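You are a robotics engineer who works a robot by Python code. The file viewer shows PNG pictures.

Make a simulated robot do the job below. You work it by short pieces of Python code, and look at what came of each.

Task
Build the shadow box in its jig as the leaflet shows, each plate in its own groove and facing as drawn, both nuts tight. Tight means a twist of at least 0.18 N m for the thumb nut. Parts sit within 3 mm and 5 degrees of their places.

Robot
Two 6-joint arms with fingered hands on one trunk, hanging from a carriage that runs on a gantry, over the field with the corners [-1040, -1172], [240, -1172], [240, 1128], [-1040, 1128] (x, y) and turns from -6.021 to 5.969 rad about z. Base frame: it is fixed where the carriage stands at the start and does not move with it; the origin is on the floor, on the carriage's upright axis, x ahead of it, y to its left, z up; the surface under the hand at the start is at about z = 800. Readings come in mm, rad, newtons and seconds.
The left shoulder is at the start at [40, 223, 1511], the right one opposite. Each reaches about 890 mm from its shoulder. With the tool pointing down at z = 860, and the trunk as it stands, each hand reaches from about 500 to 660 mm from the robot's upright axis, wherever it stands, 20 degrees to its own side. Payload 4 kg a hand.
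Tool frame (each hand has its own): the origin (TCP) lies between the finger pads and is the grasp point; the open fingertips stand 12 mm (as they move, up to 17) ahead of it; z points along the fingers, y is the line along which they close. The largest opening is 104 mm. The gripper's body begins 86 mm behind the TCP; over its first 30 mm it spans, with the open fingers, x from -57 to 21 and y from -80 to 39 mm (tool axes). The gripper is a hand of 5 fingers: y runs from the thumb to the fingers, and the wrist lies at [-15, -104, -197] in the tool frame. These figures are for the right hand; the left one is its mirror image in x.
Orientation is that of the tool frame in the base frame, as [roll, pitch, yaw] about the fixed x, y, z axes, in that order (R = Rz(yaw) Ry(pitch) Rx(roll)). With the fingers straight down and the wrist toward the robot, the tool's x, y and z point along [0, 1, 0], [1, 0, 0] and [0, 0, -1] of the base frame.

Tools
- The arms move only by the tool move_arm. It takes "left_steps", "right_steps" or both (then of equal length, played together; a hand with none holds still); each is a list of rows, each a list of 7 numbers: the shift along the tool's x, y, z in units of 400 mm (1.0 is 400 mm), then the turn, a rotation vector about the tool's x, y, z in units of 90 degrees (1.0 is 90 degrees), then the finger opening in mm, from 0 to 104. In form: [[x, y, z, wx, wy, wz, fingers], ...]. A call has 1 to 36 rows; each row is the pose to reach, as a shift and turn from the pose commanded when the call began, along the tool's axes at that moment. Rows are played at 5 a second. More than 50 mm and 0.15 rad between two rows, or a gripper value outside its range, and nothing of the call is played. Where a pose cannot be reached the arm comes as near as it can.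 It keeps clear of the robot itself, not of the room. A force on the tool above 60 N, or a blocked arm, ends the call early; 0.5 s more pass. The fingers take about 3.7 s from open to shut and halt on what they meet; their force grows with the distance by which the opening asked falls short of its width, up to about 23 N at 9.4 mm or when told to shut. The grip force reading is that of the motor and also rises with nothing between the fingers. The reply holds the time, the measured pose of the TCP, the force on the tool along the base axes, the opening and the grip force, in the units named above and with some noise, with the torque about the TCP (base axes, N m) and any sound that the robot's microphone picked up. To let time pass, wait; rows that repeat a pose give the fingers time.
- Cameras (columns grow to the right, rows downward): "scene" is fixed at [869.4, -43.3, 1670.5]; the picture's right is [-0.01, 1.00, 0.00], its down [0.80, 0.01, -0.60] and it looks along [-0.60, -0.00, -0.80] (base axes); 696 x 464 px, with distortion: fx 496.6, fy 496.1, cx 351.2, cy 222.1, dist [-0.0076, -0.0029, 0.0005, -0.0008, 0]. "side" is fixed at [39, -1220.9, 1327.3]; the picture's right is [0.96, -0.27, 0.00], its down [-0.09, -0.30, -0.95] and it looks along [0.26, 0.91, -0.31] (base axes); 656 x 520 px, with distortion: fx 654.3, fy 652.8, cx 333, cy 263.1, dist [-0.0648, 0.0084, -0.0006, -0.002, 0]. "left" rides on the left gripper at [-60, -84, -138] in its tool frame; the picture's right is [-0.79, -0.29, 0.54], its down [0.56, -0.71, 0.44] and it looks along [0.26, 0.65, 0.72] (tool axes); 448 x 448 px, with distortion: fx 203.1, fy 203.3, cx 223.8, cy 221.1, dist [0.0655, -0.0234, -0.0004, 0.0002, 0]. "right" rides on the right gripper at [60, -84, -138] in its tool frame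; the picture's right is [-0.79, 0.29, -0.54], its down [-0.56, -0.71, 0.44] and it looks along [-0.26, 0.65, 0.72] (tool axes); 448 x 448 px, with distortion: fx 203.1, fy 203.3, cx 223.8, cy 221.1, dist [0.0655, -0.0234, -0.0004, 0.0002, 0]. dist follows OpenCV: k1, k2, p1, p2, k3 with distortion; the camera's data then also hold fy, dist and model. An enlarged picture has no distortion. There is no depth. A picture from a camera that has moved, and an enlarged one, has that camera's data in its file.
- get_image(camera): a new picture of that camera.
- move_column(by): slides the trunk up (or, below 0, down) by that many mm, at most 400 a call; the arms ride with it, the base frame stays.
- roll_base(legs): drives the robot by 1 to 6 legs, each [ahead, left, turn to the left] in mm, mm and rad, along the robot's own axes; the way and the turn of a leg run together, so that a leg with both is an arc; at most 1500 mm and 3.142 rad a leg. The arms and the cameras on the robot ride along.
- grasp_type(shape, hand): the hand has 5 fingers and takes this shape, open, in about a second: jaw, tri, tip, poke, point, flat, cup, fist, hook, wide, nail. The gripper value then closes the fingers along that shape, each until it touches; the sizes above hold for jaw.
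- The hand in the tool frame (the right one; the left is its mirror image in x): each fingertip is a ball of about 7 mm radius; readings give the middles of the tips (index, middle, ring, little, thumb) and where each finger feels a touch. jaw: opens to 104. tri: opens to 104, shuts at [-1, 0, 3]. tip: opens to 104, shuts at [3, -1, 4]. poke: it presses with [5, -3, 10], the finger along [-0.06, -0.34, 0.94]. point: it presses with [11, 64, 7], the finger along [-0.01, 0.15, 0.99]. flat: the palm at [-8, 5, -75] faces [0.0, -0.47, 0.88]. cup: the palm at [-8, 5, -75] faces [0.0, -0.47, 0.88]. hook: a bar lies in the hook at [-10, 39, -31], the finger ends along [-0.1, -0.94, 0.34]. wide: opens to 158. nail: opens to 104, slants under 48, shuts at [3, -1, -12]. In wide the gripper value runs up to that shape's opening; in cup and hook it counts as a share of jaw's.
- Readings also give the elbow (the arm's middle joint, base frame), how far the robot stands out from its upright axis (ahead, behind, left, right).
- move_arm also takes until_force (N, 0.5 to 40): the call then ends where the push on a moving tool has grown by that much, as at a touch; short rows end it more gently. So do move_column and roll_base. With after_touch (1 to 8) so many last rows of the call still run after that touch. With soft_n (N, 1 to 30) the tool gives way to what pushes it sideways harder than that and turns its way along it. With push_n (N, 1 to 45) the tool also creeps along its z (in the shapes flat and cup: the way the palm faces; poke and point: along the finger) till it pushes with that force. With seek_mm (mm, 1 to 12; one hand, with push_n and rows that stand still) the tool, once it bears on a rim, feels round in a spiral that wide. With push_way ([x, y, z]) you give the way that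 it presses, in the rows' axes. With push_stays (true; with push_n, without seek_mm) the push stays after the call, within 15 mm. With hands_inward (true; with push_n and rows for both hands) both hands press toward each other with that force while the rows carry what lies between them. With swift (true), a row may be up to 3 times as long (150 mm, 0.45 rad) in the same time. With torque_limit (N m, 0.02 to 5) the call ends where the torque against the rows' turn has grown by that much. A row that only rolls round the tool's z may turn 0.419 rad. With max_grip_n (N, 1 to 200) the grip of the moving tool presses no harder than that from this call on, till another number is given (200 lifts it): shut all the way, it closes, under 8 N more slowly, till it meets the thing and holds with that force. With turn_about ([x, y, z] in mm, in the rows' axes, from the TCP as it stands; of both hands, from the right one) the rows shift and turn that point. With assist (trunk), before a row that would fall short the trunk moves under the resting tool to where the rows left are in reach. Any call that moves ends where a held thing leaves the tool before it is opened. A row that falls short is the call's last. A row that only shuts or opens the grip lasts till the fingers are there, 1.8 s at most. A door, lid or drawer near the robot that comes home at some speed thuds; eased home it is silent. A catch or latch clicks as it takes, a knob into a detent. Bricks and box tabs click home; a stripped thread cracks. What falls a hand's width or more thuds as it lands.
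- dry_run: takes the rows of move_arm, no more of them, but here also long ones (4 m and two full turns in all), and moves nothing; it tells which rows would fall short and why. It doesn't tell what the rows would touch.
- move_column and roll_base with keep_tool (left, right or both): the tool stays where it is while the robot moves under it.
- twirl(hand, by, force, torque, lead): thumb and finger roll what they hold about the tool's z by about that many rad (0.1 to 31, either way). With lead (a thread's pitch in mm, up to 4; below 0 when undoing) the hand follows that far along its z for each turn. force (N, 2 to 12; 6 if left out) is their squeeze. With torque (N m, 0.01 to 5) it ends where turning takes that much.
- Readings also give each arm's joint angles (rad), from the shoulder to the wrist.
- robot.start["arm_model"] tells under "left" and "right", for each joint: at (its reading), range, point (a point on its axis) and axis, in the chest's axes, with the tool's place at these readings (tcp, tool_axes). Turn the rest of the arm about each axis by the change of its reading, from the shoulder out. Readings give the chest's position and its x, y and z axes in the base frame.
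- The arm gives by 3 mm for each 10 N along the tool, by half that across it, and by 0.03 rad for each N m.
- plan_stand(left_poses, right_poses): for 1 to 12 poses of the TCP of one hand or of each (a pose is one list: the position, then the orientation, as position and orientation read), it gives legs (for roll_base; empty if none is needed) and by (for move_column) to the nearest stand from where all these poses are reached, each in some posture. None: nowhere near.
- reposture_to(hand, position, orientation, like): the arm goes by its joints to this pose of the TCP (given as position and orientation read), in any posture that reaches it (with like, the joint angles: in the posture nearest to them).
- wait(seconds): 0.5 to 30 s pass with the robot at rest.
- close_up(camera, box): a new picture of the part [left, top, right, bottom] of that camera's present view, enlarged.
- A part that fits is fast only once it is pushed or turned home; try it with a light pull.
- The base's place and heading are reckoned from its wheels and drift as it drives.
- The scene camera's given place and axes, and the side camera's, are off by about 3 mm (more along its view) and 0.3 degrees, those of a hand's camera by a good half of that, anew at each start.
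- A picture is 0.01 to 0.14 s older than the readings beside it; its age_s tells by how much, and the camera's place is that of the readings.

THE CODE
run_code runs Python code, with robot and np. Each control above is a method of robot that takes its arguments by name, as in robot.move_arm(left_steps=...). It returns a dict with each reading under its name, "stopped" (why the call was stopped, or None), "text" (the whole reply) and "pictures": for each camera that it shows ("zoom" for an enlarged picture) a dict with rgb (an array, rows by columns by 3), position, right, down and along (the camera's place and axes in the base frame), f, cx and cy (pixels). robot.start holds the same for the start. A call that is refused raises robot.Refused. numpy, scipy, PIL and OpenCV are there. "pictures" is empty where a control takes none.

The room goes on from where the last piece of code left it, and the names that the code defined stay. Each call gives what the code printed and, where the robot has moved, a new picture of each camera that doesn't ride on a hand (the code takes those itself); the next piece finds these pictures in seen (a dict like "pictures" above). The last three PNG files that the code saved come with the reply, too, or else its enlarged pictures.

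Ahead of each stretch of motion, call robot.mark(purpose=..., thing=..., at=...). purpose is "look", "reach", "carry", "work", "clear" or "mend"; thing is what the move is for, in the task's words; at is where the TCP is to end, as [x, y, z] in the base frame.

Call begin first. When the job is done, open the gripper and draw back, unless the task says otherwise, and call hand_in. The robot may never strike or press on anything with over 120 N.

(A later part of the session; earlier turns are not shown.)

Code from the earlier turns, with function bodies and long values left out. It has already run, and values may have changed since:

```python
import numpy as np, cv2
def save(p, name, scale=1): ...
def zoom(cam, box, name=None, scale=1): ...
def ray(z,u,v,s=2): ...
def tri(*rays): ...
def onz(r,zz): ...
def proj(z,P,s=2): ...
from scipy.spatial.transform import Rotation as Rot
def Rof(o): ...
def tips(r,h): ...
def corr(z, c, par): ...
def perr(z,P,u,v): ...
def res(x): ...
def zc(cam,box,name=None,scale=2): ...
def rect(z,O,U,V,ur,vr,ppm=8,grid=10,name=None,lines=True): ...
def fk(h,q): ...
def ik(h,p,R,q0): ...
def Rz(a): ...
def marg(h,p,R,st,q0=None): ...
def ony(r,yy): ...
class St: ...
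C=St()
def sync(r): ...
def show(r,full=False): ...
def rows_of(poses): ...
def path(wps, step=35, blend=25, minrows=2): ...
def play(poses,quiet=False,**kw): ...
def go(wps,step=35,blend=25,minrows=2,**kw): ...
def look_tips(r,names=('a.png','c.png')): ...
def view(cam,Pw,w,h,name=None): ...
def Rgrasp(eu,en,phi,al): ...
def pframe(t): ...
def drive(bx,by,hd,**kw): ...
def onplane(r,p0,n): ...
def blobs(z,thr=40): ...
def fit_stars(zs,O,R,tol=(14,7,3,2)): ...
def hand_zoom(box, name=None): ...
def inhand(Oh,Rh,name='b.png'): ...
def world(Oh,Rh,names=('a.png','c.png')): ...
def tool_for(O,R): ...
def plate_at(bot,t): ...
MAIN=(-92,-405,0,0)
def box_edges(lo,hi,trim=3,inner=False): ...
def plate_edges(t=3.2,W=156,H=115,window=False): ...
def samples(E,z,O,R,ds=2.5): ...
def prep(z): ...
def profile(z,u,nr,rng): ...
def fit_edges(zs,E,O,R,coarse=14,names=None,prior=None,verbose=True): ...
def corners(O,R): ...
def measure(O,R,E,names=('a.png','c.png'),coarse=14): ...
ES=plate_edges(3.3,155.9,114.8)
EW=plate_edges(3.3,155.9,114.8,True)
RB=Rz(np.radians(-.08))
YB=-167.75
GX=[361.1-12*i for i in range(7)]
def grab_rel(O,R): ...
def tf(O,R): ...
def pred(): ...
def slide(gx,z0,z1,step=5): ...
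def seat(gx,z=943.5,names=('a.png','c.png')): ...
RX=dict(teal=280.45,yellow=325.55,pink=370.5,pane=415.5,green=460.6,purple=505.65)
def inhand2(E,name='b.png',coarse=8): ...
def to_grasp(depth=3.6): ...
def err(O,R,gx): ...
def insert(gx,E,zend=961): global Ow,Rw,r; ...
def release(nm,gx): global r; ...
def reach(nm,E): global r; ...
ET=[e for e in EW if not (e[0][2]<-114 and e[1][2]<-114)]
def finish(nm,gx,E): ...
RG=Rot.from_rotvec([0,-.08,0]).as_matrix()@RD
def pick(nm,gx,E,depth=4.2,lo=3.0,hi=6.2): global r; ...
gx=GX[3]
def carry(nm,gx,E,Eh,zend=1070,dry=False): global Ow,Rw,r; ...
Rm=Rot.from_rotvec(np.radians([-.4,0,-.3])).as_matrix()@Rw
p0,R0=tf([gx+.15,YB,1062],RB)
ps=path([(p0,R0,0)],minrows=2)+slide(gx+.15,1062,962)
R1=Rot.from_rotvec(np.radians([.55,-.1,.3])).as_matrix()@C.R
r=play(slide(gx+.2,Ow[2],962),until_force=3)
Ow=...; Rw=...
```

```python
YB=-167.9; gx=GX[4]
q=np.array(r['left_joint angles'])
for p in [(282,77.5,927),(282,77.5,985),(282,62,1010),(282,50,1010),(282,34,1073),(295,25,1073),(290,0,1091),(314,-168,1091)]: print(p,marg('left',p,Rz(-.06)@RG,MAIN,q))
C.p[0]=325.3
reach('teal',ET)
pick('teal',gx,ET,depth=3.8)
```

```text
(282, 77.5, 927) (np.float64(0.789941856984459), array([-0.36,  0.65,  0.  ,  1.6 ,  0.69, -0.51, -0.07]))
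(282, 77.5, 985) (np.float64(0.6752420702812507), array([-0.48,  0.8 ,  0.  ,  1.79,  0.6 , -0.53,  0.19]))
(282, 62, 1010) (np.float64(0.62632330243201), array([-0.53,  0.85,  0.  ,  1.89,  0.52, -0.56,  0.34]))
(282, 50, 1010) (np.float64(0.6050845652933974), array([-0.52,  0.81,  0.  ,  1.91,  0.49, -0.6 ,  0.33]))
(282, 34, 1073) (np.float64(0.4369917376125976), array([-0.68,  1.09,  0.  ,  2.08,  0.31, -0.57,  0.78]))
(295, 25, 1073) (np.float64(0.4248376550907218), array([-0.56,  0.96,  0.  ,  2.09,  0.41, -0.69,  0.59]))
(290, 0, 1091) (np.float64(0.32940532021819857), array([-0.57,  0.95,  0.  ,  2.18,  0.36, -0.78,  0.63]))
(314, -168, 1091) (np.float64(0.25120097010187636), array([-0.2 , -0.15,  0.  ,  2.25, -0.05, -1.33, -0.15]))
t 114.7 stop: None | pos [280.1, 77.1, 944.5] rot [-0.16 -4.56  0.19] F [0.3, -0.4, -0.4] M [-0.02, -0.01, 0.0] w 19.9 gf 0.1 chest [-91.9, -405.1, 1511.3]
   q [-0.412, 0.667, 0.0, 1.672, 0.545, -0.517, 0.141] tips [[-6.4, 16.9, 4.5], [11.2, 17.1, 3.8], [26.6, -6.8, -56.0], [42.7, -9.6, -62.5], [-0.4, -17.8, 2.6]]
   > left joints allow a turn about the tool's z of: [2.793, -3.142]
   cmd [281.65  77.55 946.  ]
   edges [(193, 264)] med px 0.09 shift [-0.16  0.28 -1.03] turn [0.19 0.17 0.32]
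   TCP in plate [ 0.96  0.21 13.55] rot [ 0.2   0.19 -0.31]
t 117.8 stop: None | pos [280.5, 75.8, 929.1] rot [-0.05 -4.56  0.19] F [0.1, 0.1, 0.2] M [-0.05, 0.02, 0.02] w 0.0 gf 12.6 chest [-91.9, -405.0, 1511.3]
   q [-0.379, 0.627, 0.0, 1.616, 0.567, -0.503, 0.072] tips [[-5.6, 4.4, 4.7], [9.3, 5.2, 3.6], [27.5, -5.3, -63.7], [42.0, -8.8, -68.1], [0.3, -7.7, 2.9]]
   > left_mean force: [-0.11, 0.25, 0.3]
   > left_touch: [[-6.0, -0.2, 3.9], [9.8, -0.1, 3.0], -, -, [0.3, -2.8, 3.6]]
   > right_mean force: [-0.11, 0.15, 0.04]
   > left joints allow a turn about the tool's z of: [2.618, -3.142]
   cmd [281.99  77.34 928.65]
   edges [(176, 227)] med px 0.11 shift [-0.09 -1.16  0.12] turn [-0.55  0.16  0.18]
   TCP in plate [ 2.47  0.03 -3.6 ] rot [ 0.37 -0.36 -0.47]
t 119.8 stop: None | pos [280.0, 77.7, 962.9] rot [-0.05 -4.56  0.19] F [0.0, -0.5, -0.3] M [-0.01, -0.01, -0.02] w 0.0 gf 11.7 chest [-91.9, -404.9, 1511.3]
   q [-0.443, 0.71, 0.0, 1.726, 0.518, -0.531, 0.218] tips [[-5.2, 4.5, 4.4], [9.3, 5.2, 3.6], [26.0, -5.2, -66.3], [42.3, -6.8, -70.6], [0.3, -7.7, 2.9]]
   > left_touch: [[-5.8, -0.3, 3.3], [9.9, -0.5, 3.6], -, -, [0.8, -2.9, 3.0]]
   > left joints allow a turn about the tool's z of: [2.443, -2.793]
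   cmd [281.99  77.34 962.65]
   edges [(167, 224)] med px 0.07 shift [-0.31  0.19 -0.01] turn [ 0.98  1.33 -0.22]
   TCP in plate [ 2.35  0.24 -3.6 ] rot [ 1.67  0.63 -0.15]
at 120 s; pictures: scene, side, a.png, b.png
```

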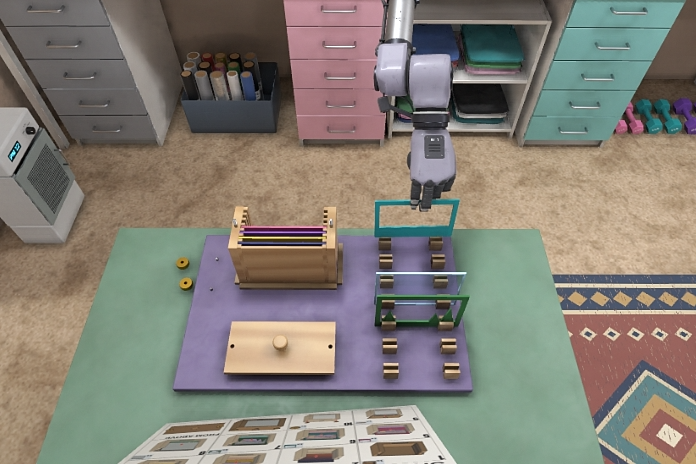

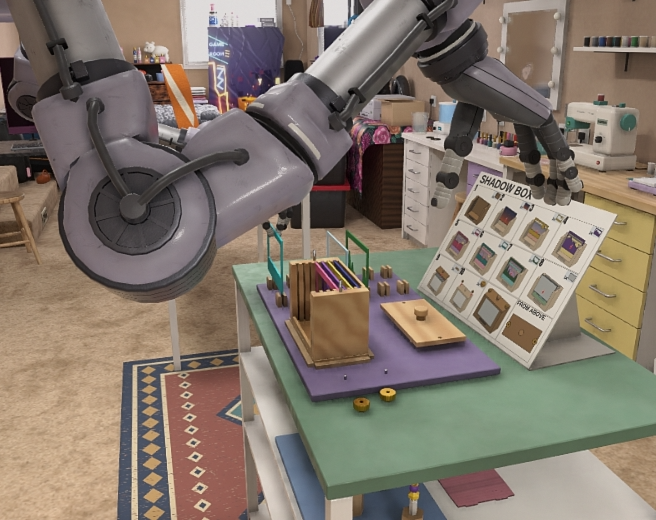

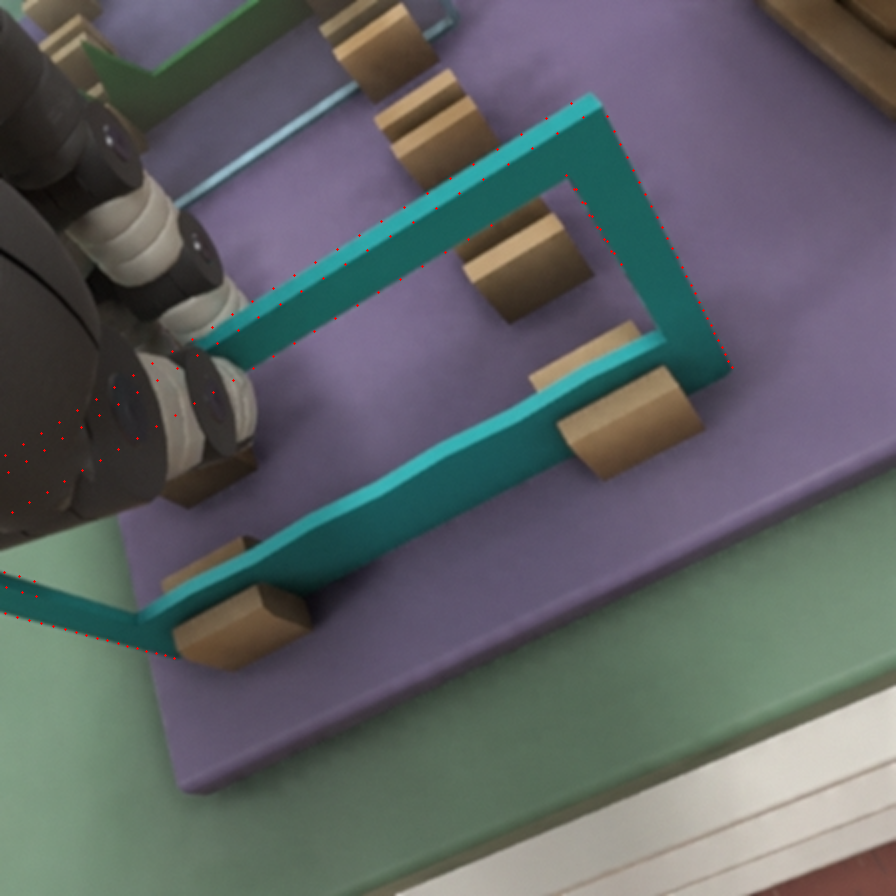

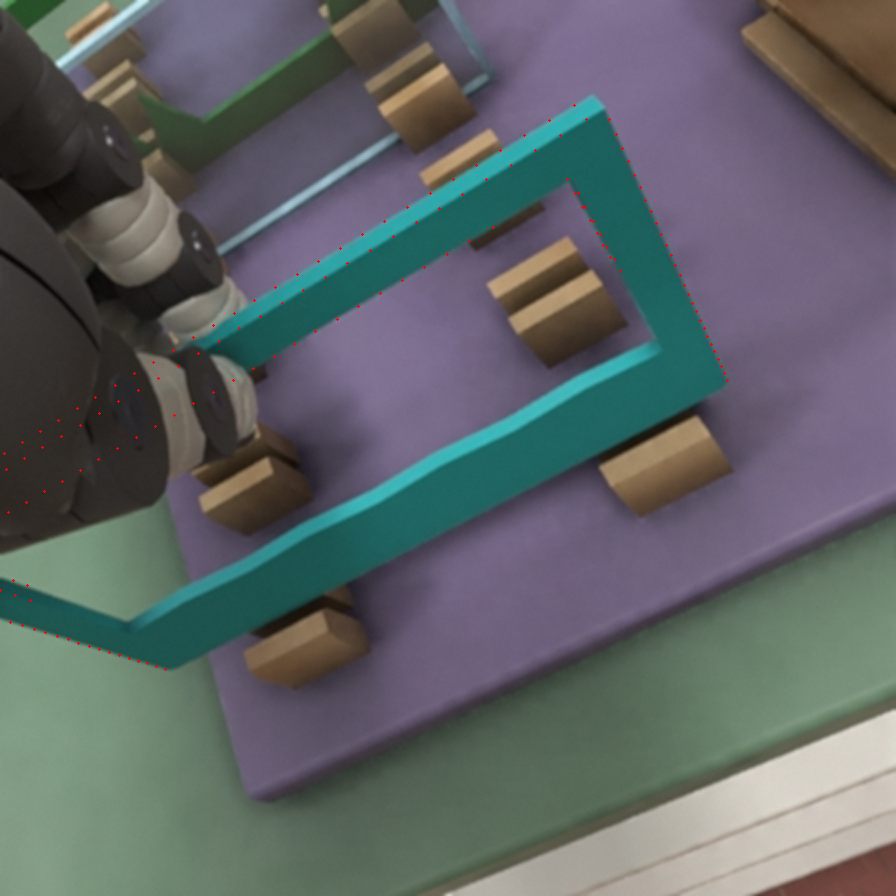

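```python
RX['teal']=303
carry('teal',gx,EW,ET,1070)
```

```text
joint margin 0.25 shoulder 0.93
t 123.7 stop: None | pos [316.2, -167.5, 1066.1] rot [-1.36 -5.19  0.42] F [0.3, -0.4, -0.1] M [-0.02, -0.03, 0.03] w 0.0 gf 11.6 chest [-91.9, -405.0, 1511.3]
   q [-0.229, -0.148, 0.0, 2.178, -0.077, -1.211, -0.07] tips [[-5.2, 4.5, 4.4], [10.1, 5.1, 4.1], [26.0, -5.2, -66.3], [42.3, -6.8, -70.6], [0.3, -7.7, 2.9]]
   > left_touch: [[-6.5, -0.5, 3.0], [9.5, -0.1, 2.7], -, -, [0.3, -3.5, 2.6]]
   > left joints allow a turn about the tool's z of: [1.92, 0.0]
   cmd [ 315.45 -167.66 1066.4 ]
   edges [(272, 386), (351, 386)] med px 0.28 shift [ 3.08  0.73 -0.74] turn [-1.12  2.08 -0.46]
   top [ 316.18 -167.17 1069.26] rot [-1.12  2.08 -0.54] corners [[316.9, -89.2, 1067.7], [315.5, -245.1, 1070.8], [312.7, -91.4, 952.8], [311.3, -247.4, 955.9]]
   edges [(180, 227)] med px 0.21 shift [0.15 0.39 0.18] turn [ 1.97 -1.15  0.55]
   TCP in plate [ 2.06  0.19 -3.38] rot [ 0.57  2.59 -0.82]
at 124 s; pictures: scene, side, a.png, c.png, b.png
```

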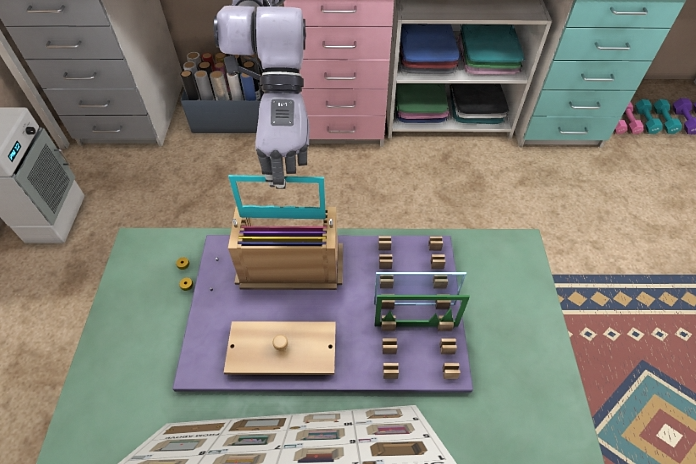

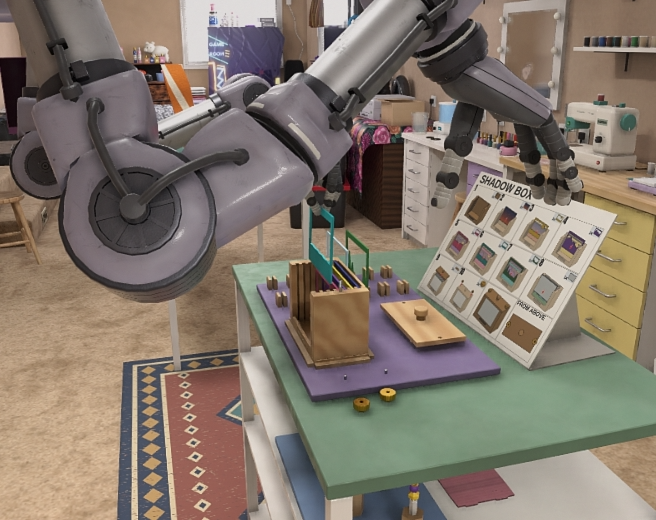

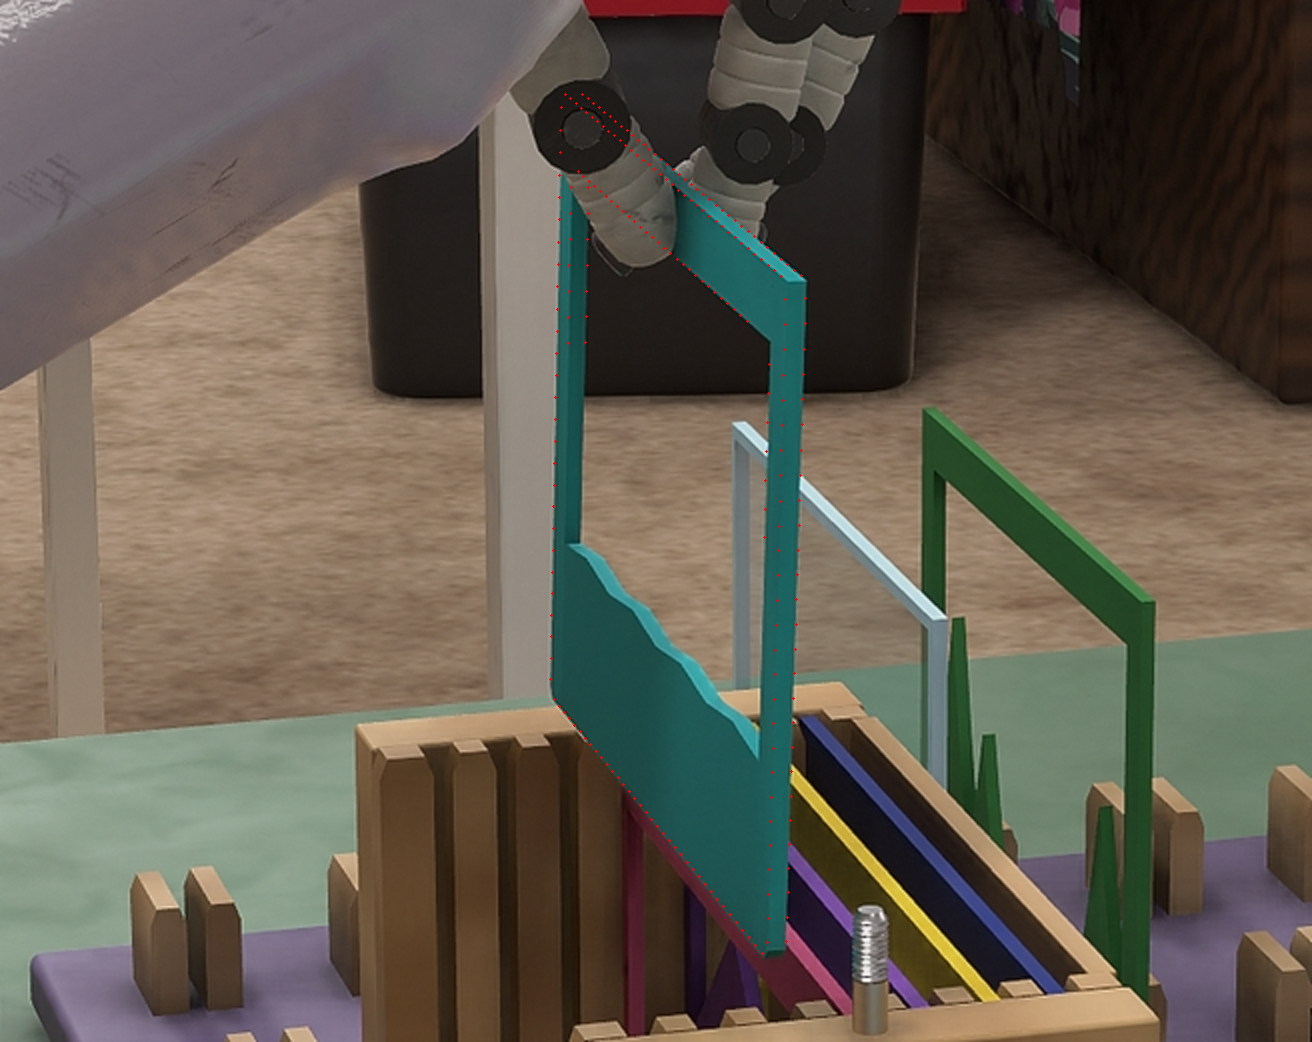

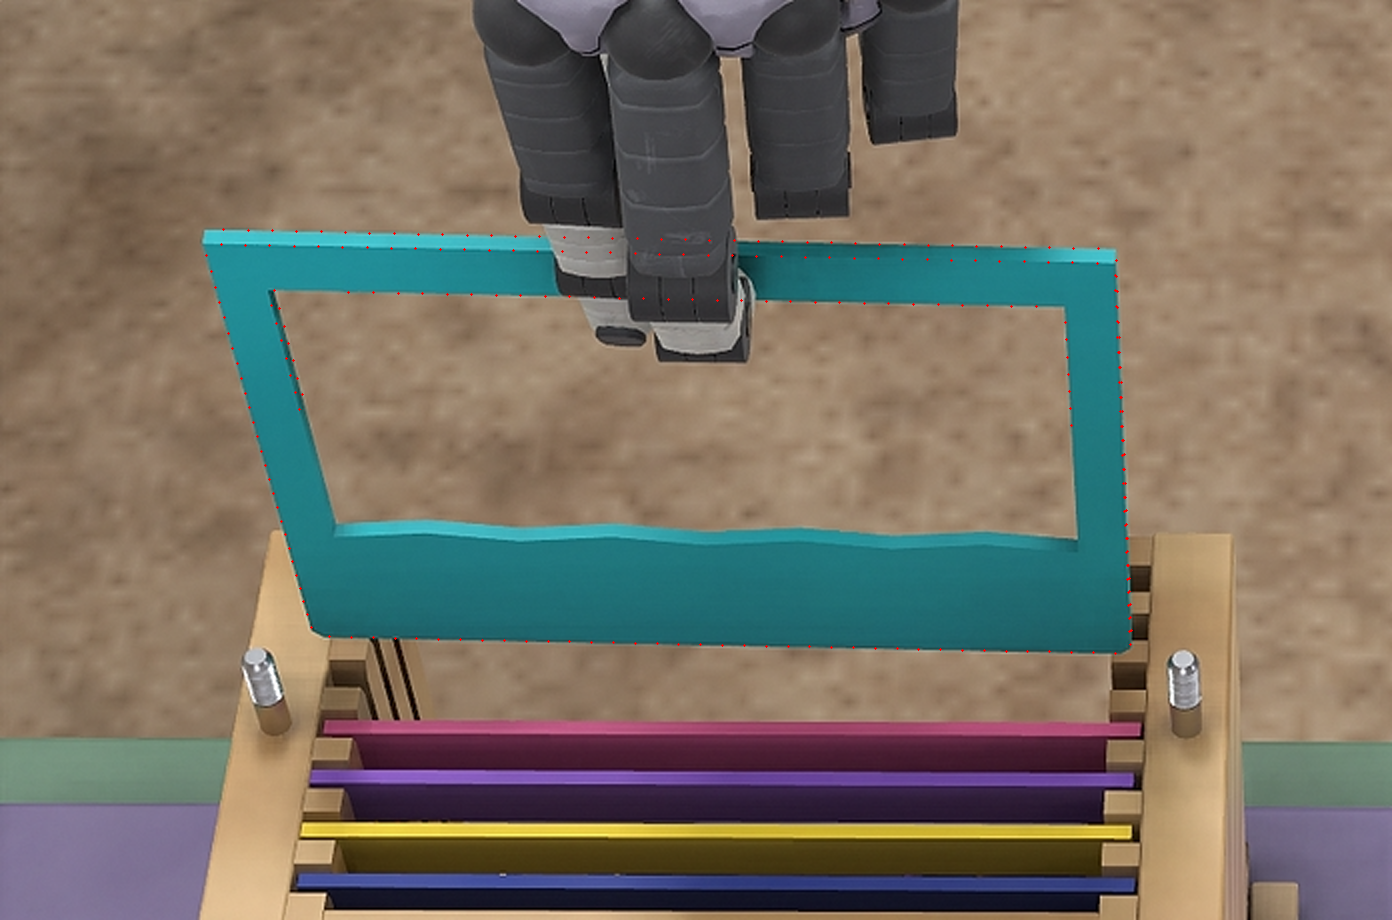

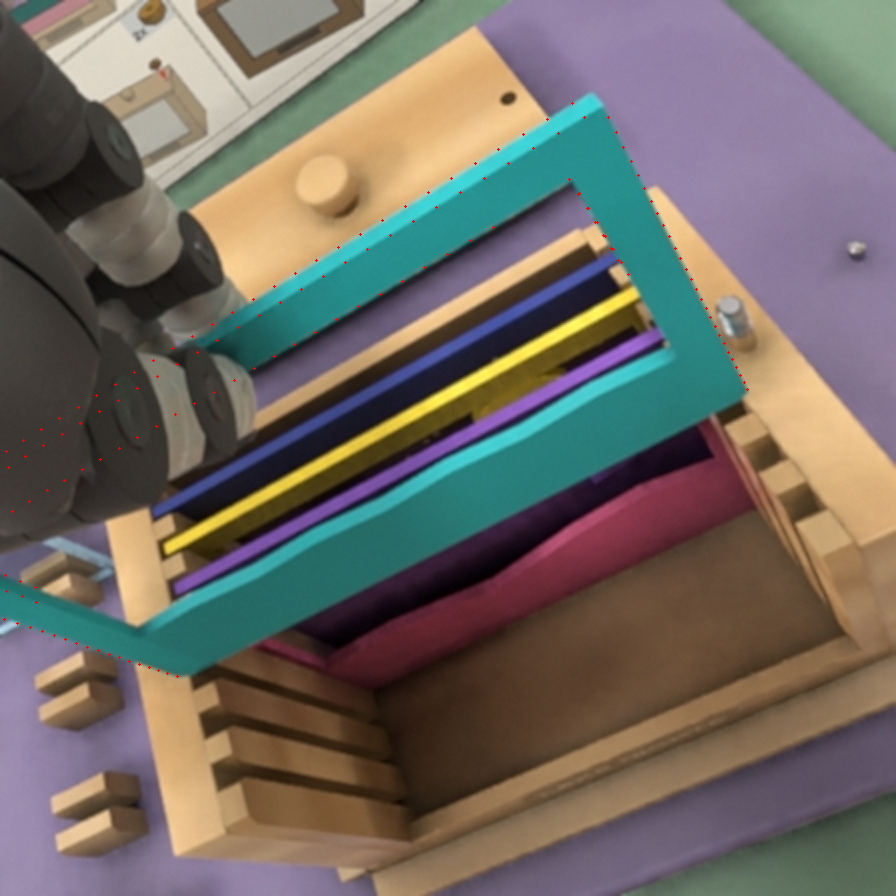

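```python
def enter(nm,gx):
    global r,Ow,Rw
    grab_rel(Ow,Rw); g=gx+.2
    rv=Rot.from_matrix(Rw@RB.T).as_rotvec(); rv[2]=0
    zb=(Ow-114.8*Rw[:,2])[2]; z1=957.0-(C.Rc.T@(-C.Oc))[2]-114.8
    zs=[zb-1.5,zb-4]+list(np.linspace(zb-7.5,z1,int(np.ceil((zb-7.5-z1)/5))+1)); ps=[]
    for z in zs:
        R=Rot.from_rotvec(rv*np.clip((z-918)/24,0,1)).as_matrix()@RB
        ps.append((*tf(np.array([g,YB,z])+114.8*R[:,2],R),0))
    r=play(ps,until_force=3)
    if r['stopped'] is None: release(nm,gx); return True
    Ow,Rw=measure(*pred(),ET if nm!='pane' else ES,coarse=14); return False
enter('teal',gx)
```

```text
t 129.0 stop: None | pos [313.4, -168.7, 957.1] rot [-0.35 -7.14  0.84] F [1.8, -0.3, 1.6] M [0.02, 0.01, -0.02] w 0.0 gf 12.2 chest [-91.7, -405.0, 1511.3]
   q [-0.295, -0.119, 0.0, 1.857, -0.093, -0.792, -0.021] tips [[-6.1, 3.9, 4.1], [10.1, 5.1, 4.1], [26.0, -5.2, -66.3], [42.3, -6.8, -70.6], [0.3, -7.7, 2.9]]
   > left_touch: [[-6.0, 0.5, 4.2], [10.6, -0.5, 3.9], -, -, [0.1, -3.2, 2.9]]
   > left joints allow a turn about the tool's z of: [2.269, -0.175]
   cmd [ 312.68 -168.35  957.5 ]
t 130.6 stop: None | pos [312.2, -169.2, 957.0] rot [-0.35 -7.03  0.84] F [0.0, 0.0, 0.4] M [0.03, 0.03, 0.03] w 21.8 gf 0.1 chest [-91.9, -405.0, 1511.3]
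   q [-0.293, -0.119, 0.0, 1.854, -0.093, -0.791, -0.021] tips [[-6.4, 16.8, 4.4], [10.9, 16.9, 3.5], [26.3, -7.2, -56.4], [42.5, -8.9, -61.9], [-0.3, -17.7, 1.4]]
   > left_mean force: [0.6, -0.19, 0.1]
   > right_mean force: [-0.11, -0.02, 0.22]
   > left joints allow a turn about the tool's z of: [2.269, -0.175]
   cmd [ 312.68 -168.35  957.5 ]
   edges [(98, 106), (85, 106)] med px 0.13 shift [-0.11  0.12  0.32] turn [-0.11  1.45  0.02]
   seat: ends [[313.1, -89.8, 943.7], [312.9, -245.8, 944.0]]
at 131 s; pictures: scene, side, a.png, c.png
```

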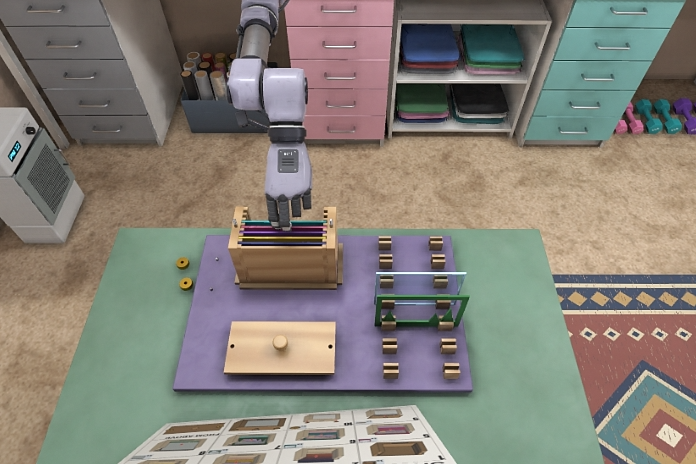

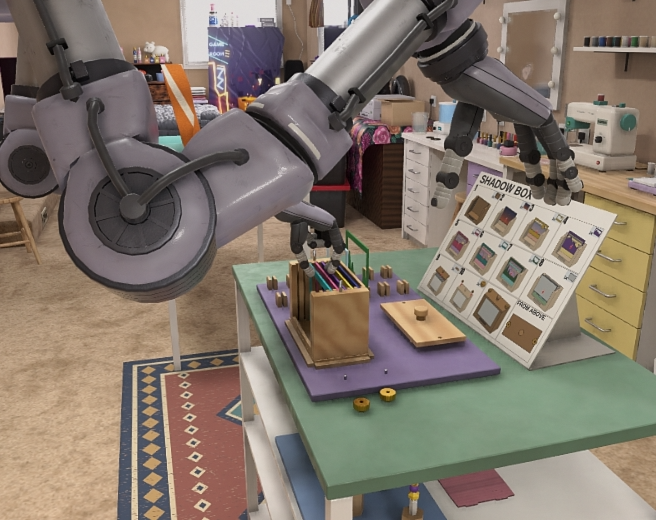

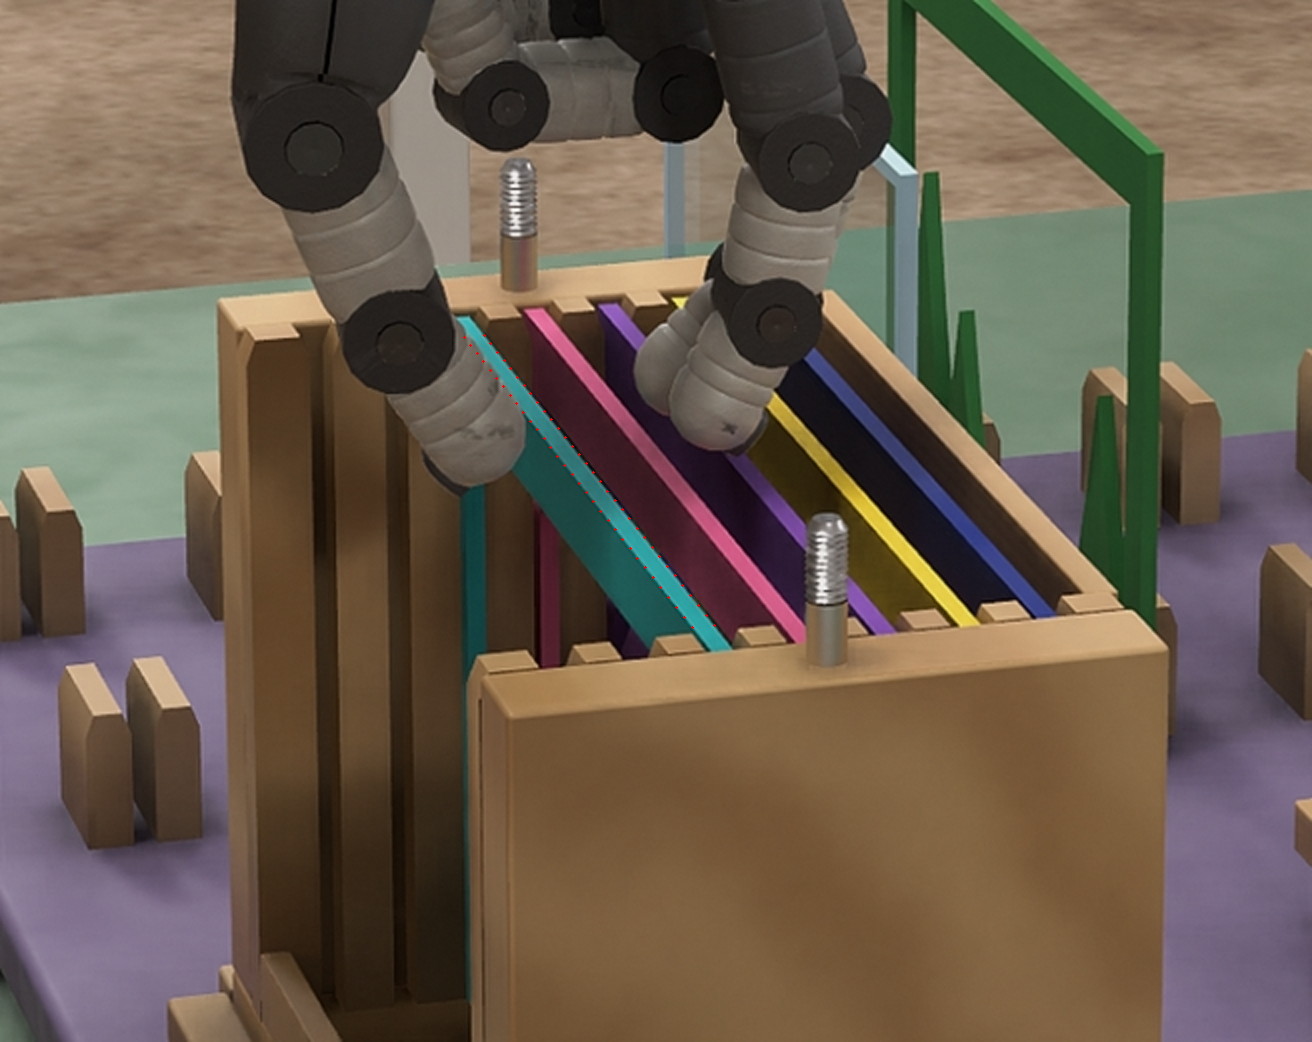

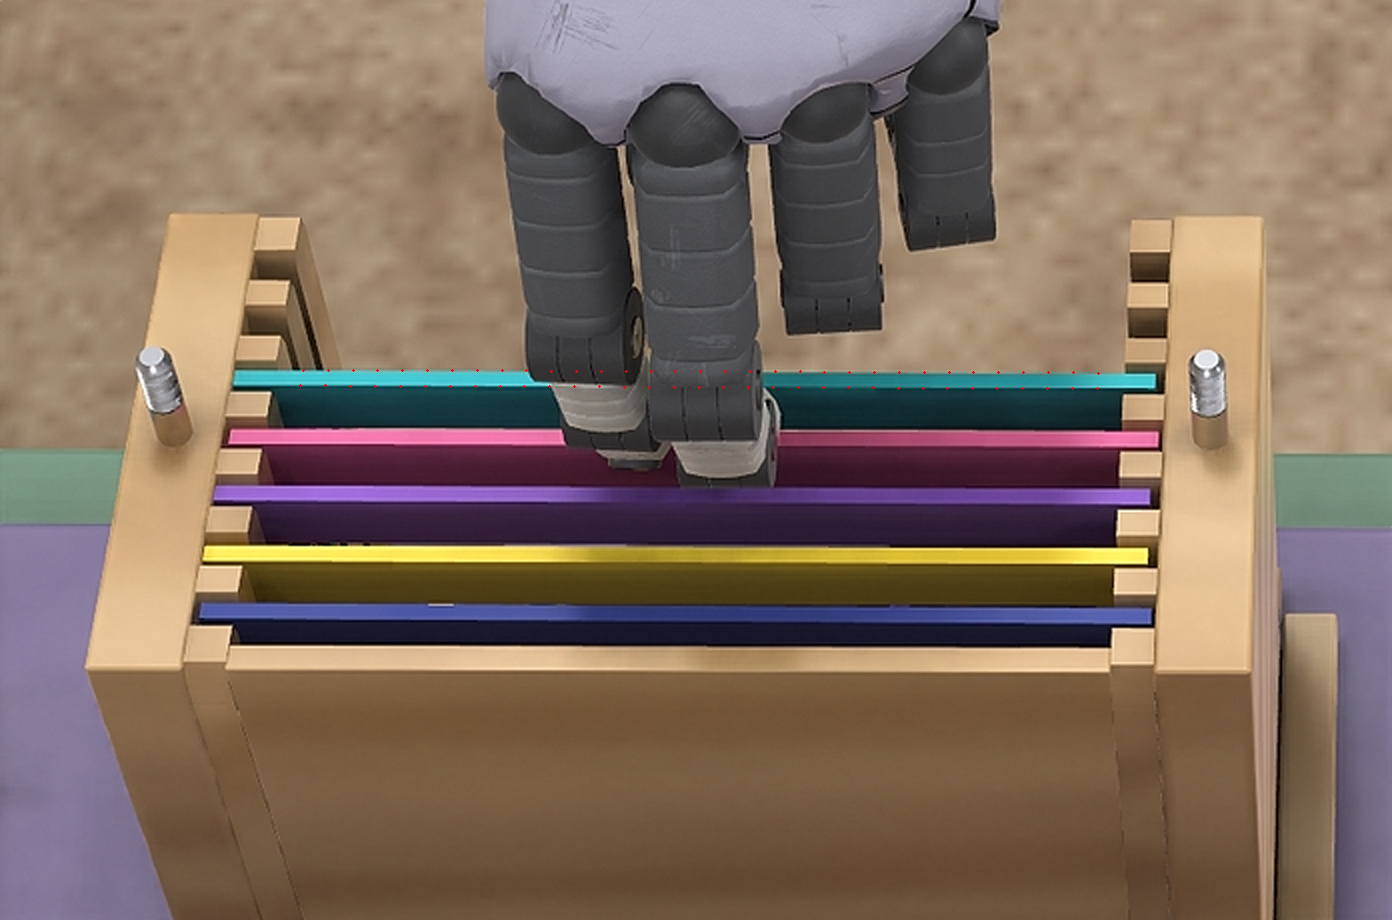

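```python
gx=GX[5]
reach('green',ET)
pick('green',gx,ET,depth=3.8)
```

```text
t 133.5 stop: None | pos [461.4, 78.4, 944.9] rot [-0.05 -4.68  0.3 ] F [-0.8, 0.9, 0.2] M [0.0, -0.02, 0.0] w 22.3 gf 0.1 chest [-92.0, -405.0, 1511.3]
   q [0.269, 0.44, 0.0, 1.112, 0.618, -0.709, -0.283] tips [[-6.4, 16.8, 4.4], [10.9, 16.9, 3.5], [25.8, -6.7, -54.9], [42.5, -8.9, -61.9], [0.4, -18.2, 3.1]]
   > left joints allow a turn about the tool's z of: [0.698, -1.92]
   cmd [461.8   77.55 946.  ]
   edges [(191, 269)] med px 0.15 shift [-1.37 -0.89 -0.72] turn [0.21 0.22 0.19]
   TCP in plate [ 2.09  1.44 13.95] rot [ 0.23  0.21 -0.17]
t 136.6 stop: None | pos [460.9, 76.4, 926.7] rot [-0.11 -4.33  0.13] F [-0.1, -0.5, 0.0] M [0.02, 0.01, -0.05] w 0.0 gf 12.1 chest [-91.9, -405.0, 1511.3]
   q [0.295, 0.421, 0.0, 1.03, 0.632, -0.672, -0.333] tips [[-5.9, 3.6, 2.7], [10.1, 4.8, 3.4], [26.6, -7.1, -63.3], [42.0, -9.1, -67.6], [-0.3, -8.5, 3.1]]
   > left_mean force: [0.2, 0.33, 0.17]
   > left_touch: [[-5.9, -1.1, 3.1], [10.0, -0.7, 3.9], -, -, [-0.2, -4.1, 3.5]]
   > right_mean force: [0.21, 0.02, 0.09]
   > left joints allow a turn about the tool's z of: [0.524, -1.745]
   cmd [461.01  76.11 928.25]
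   edges [(179, 227)] med px 0.16 shift [ 0.11 -1.71 -0.92] turn [-1.38 -0.4  -0.54]
   TCP in plate [ 3.03 -0.17 -4.64] rot [-0.21 -1.17  0.33]
t 138.7 stop: None | pos [460.3, 76.4, 960.7] rot [-0.11 -4.33  0.25] F [-0.2, -1.0, 0.3] M [0.04, 0.01, -0.01] w 0.0 gf 11.6 chest [-91.9, -405.0, 1511.3]
   q [0.248, 0.454, 0.0, 1.185, 0.593, -0.763, -0.23] tips [[-6.7, 5.6, 3.8], [10.1, 3.5, 4.9], [27.1, -5.3, -64.4], [43.4, -7.6, -70.5], [-0.3, -8.5, 3.1]]
   > left_touch: [[-6.9, -0.1, 3.4], [8.9, -1.7, 3.3], -, -, [-0.2, -3.9, 2.7]]
   > left joints allow a turn about the tool's z of: [0.873, -1.92]
   cmd [461.01  76.11 962.25]
   edges [(173, 231)] med px 0.15 shift [-0.41  0.13  0.03] turn [ 1.13  1.04 -8.17]
   TCP in plate [ 2.99 -0.23 -4.56] rot [ 0.27 -0.06  8.56]
at 139 s; pictures: scene, side, a.png, b.png
```

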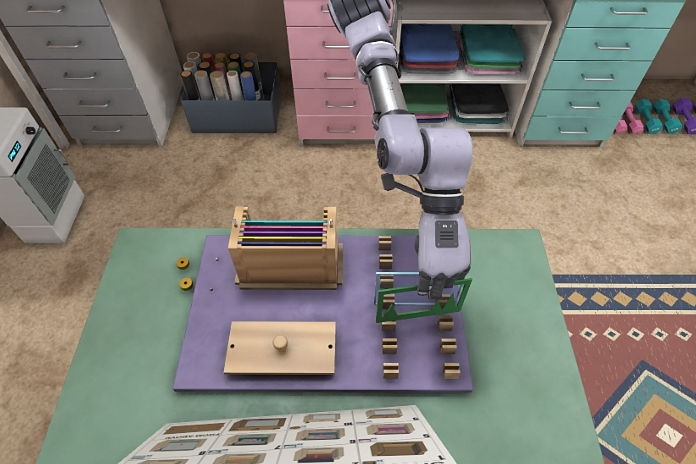

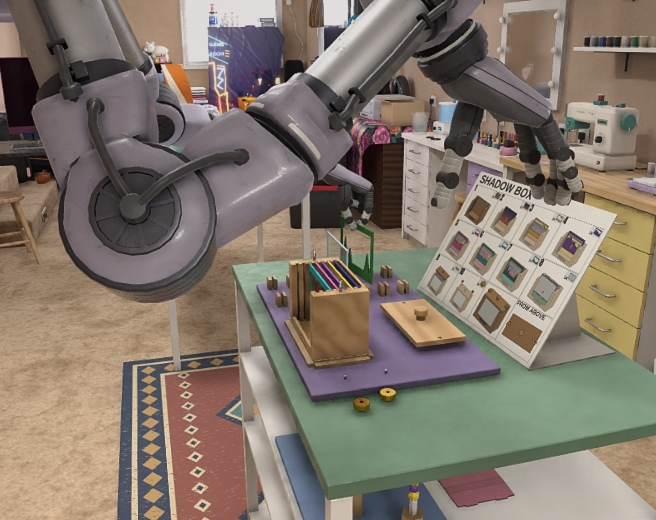

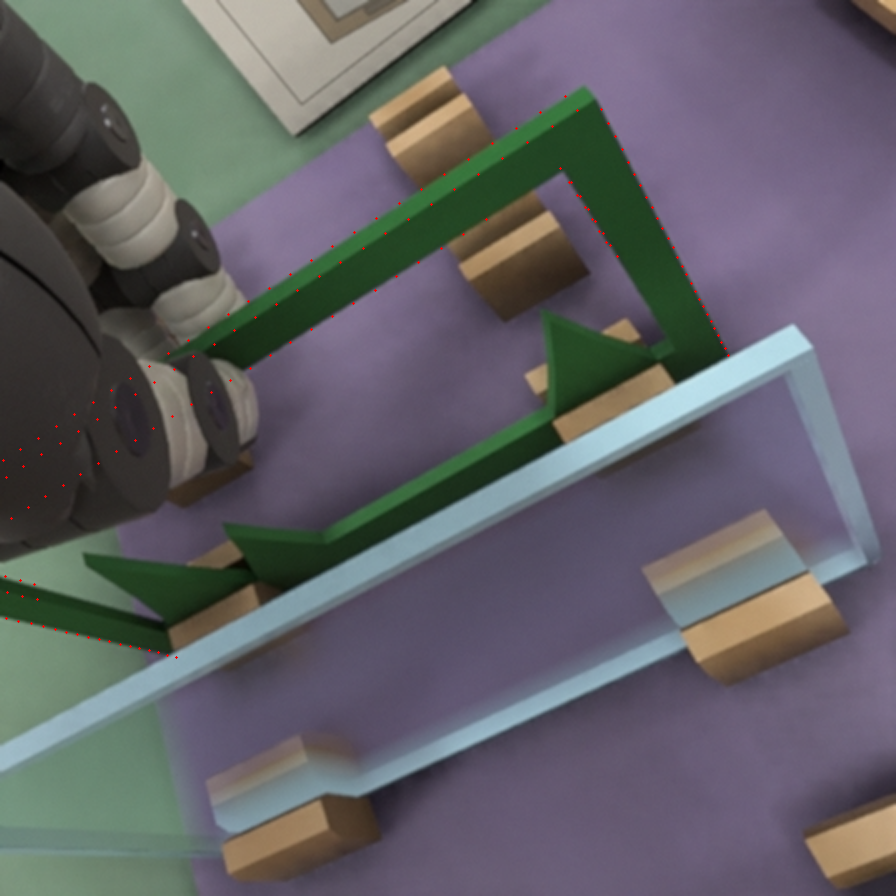

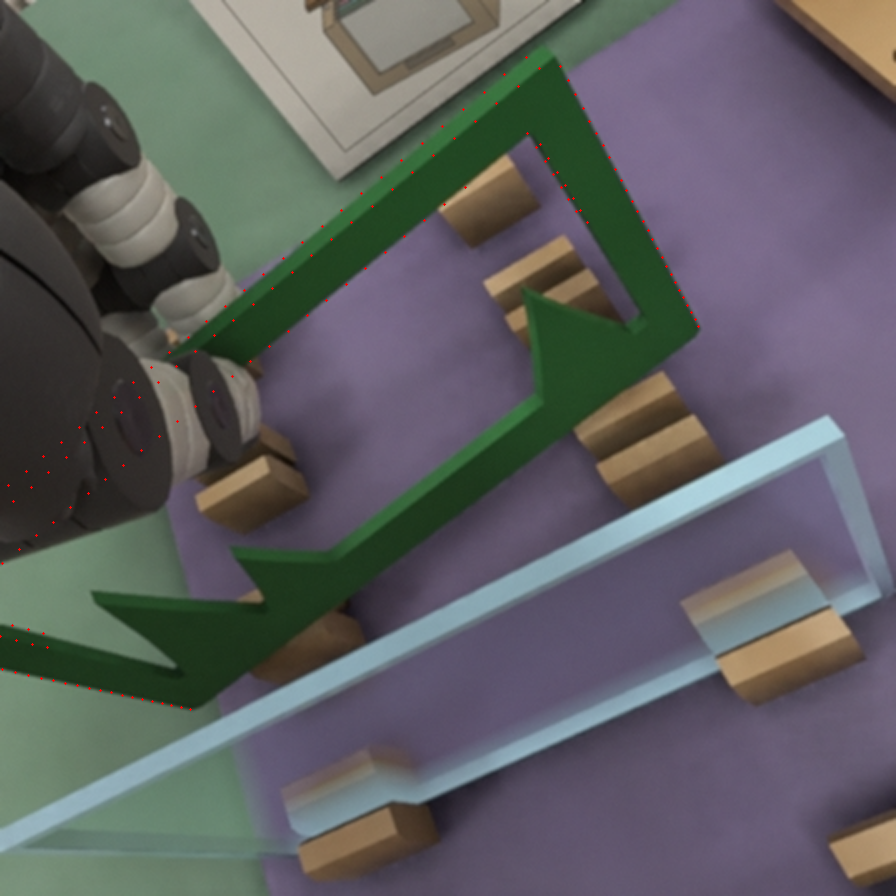

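```python
carry('green',gx,EW,ET,1070)
```

```text
joint margin 0.24 shoulder 0.55
t 142.9 stop: None | pos [307.0, -167.9, 1065.3] rot [-0.72 -4.41 -8.16] F [0.3, -0.8, -0.3] M [0.01, 0.01, 0.01] w 0.0 gf 12.1 chest [-92.0, -404.9, 1511.3]
   q [-0.25, -0.079, 0.0, 2.22, 0.054, -1.258, -0.18] tips [[-6.7, 5.6, 3.8], [9.3, 1.9, 4.5], [27.3, -3.1, -66.2], [43.4, -7.6, -70.5], [0.7, -9.0, 1.8]]
   > left_touch: [[-6.6, 0.0, 3.5], [9.5, -1.2, 2.8], -, -, [0.9, -3.6, 2.6]]
   > left joints allow a turn about the tool's z of: [1.745, -0.175]
   cmd [ 304.09 -168.13 1065.44]
   edges [(284, 386), (340, 386)] med px 0.26 shift [2.65 1.65 1.24] turn [-0.2   0.54  0.53]
   top [ 303.75 -166.25 1071.24] rot [-0.2   0.54  0.45] corners [[303.1, -88.3, 1071.0], [304.4, -244.2, 1071.5], [302.1, -88.7, 956.0], [303.3, -244.6, 956.5]]
   edges [(174, 230)] med px 0.2 shift [0.25 0.11 0.19] turn [ 0.4   0.13 -0.15]
   TCP in plate [ 2.86 -0.48 -4.36] rot [0.41 0.34 8.72]
at 143 s; pictures: scene, side, a.png, c.png, b.png
```

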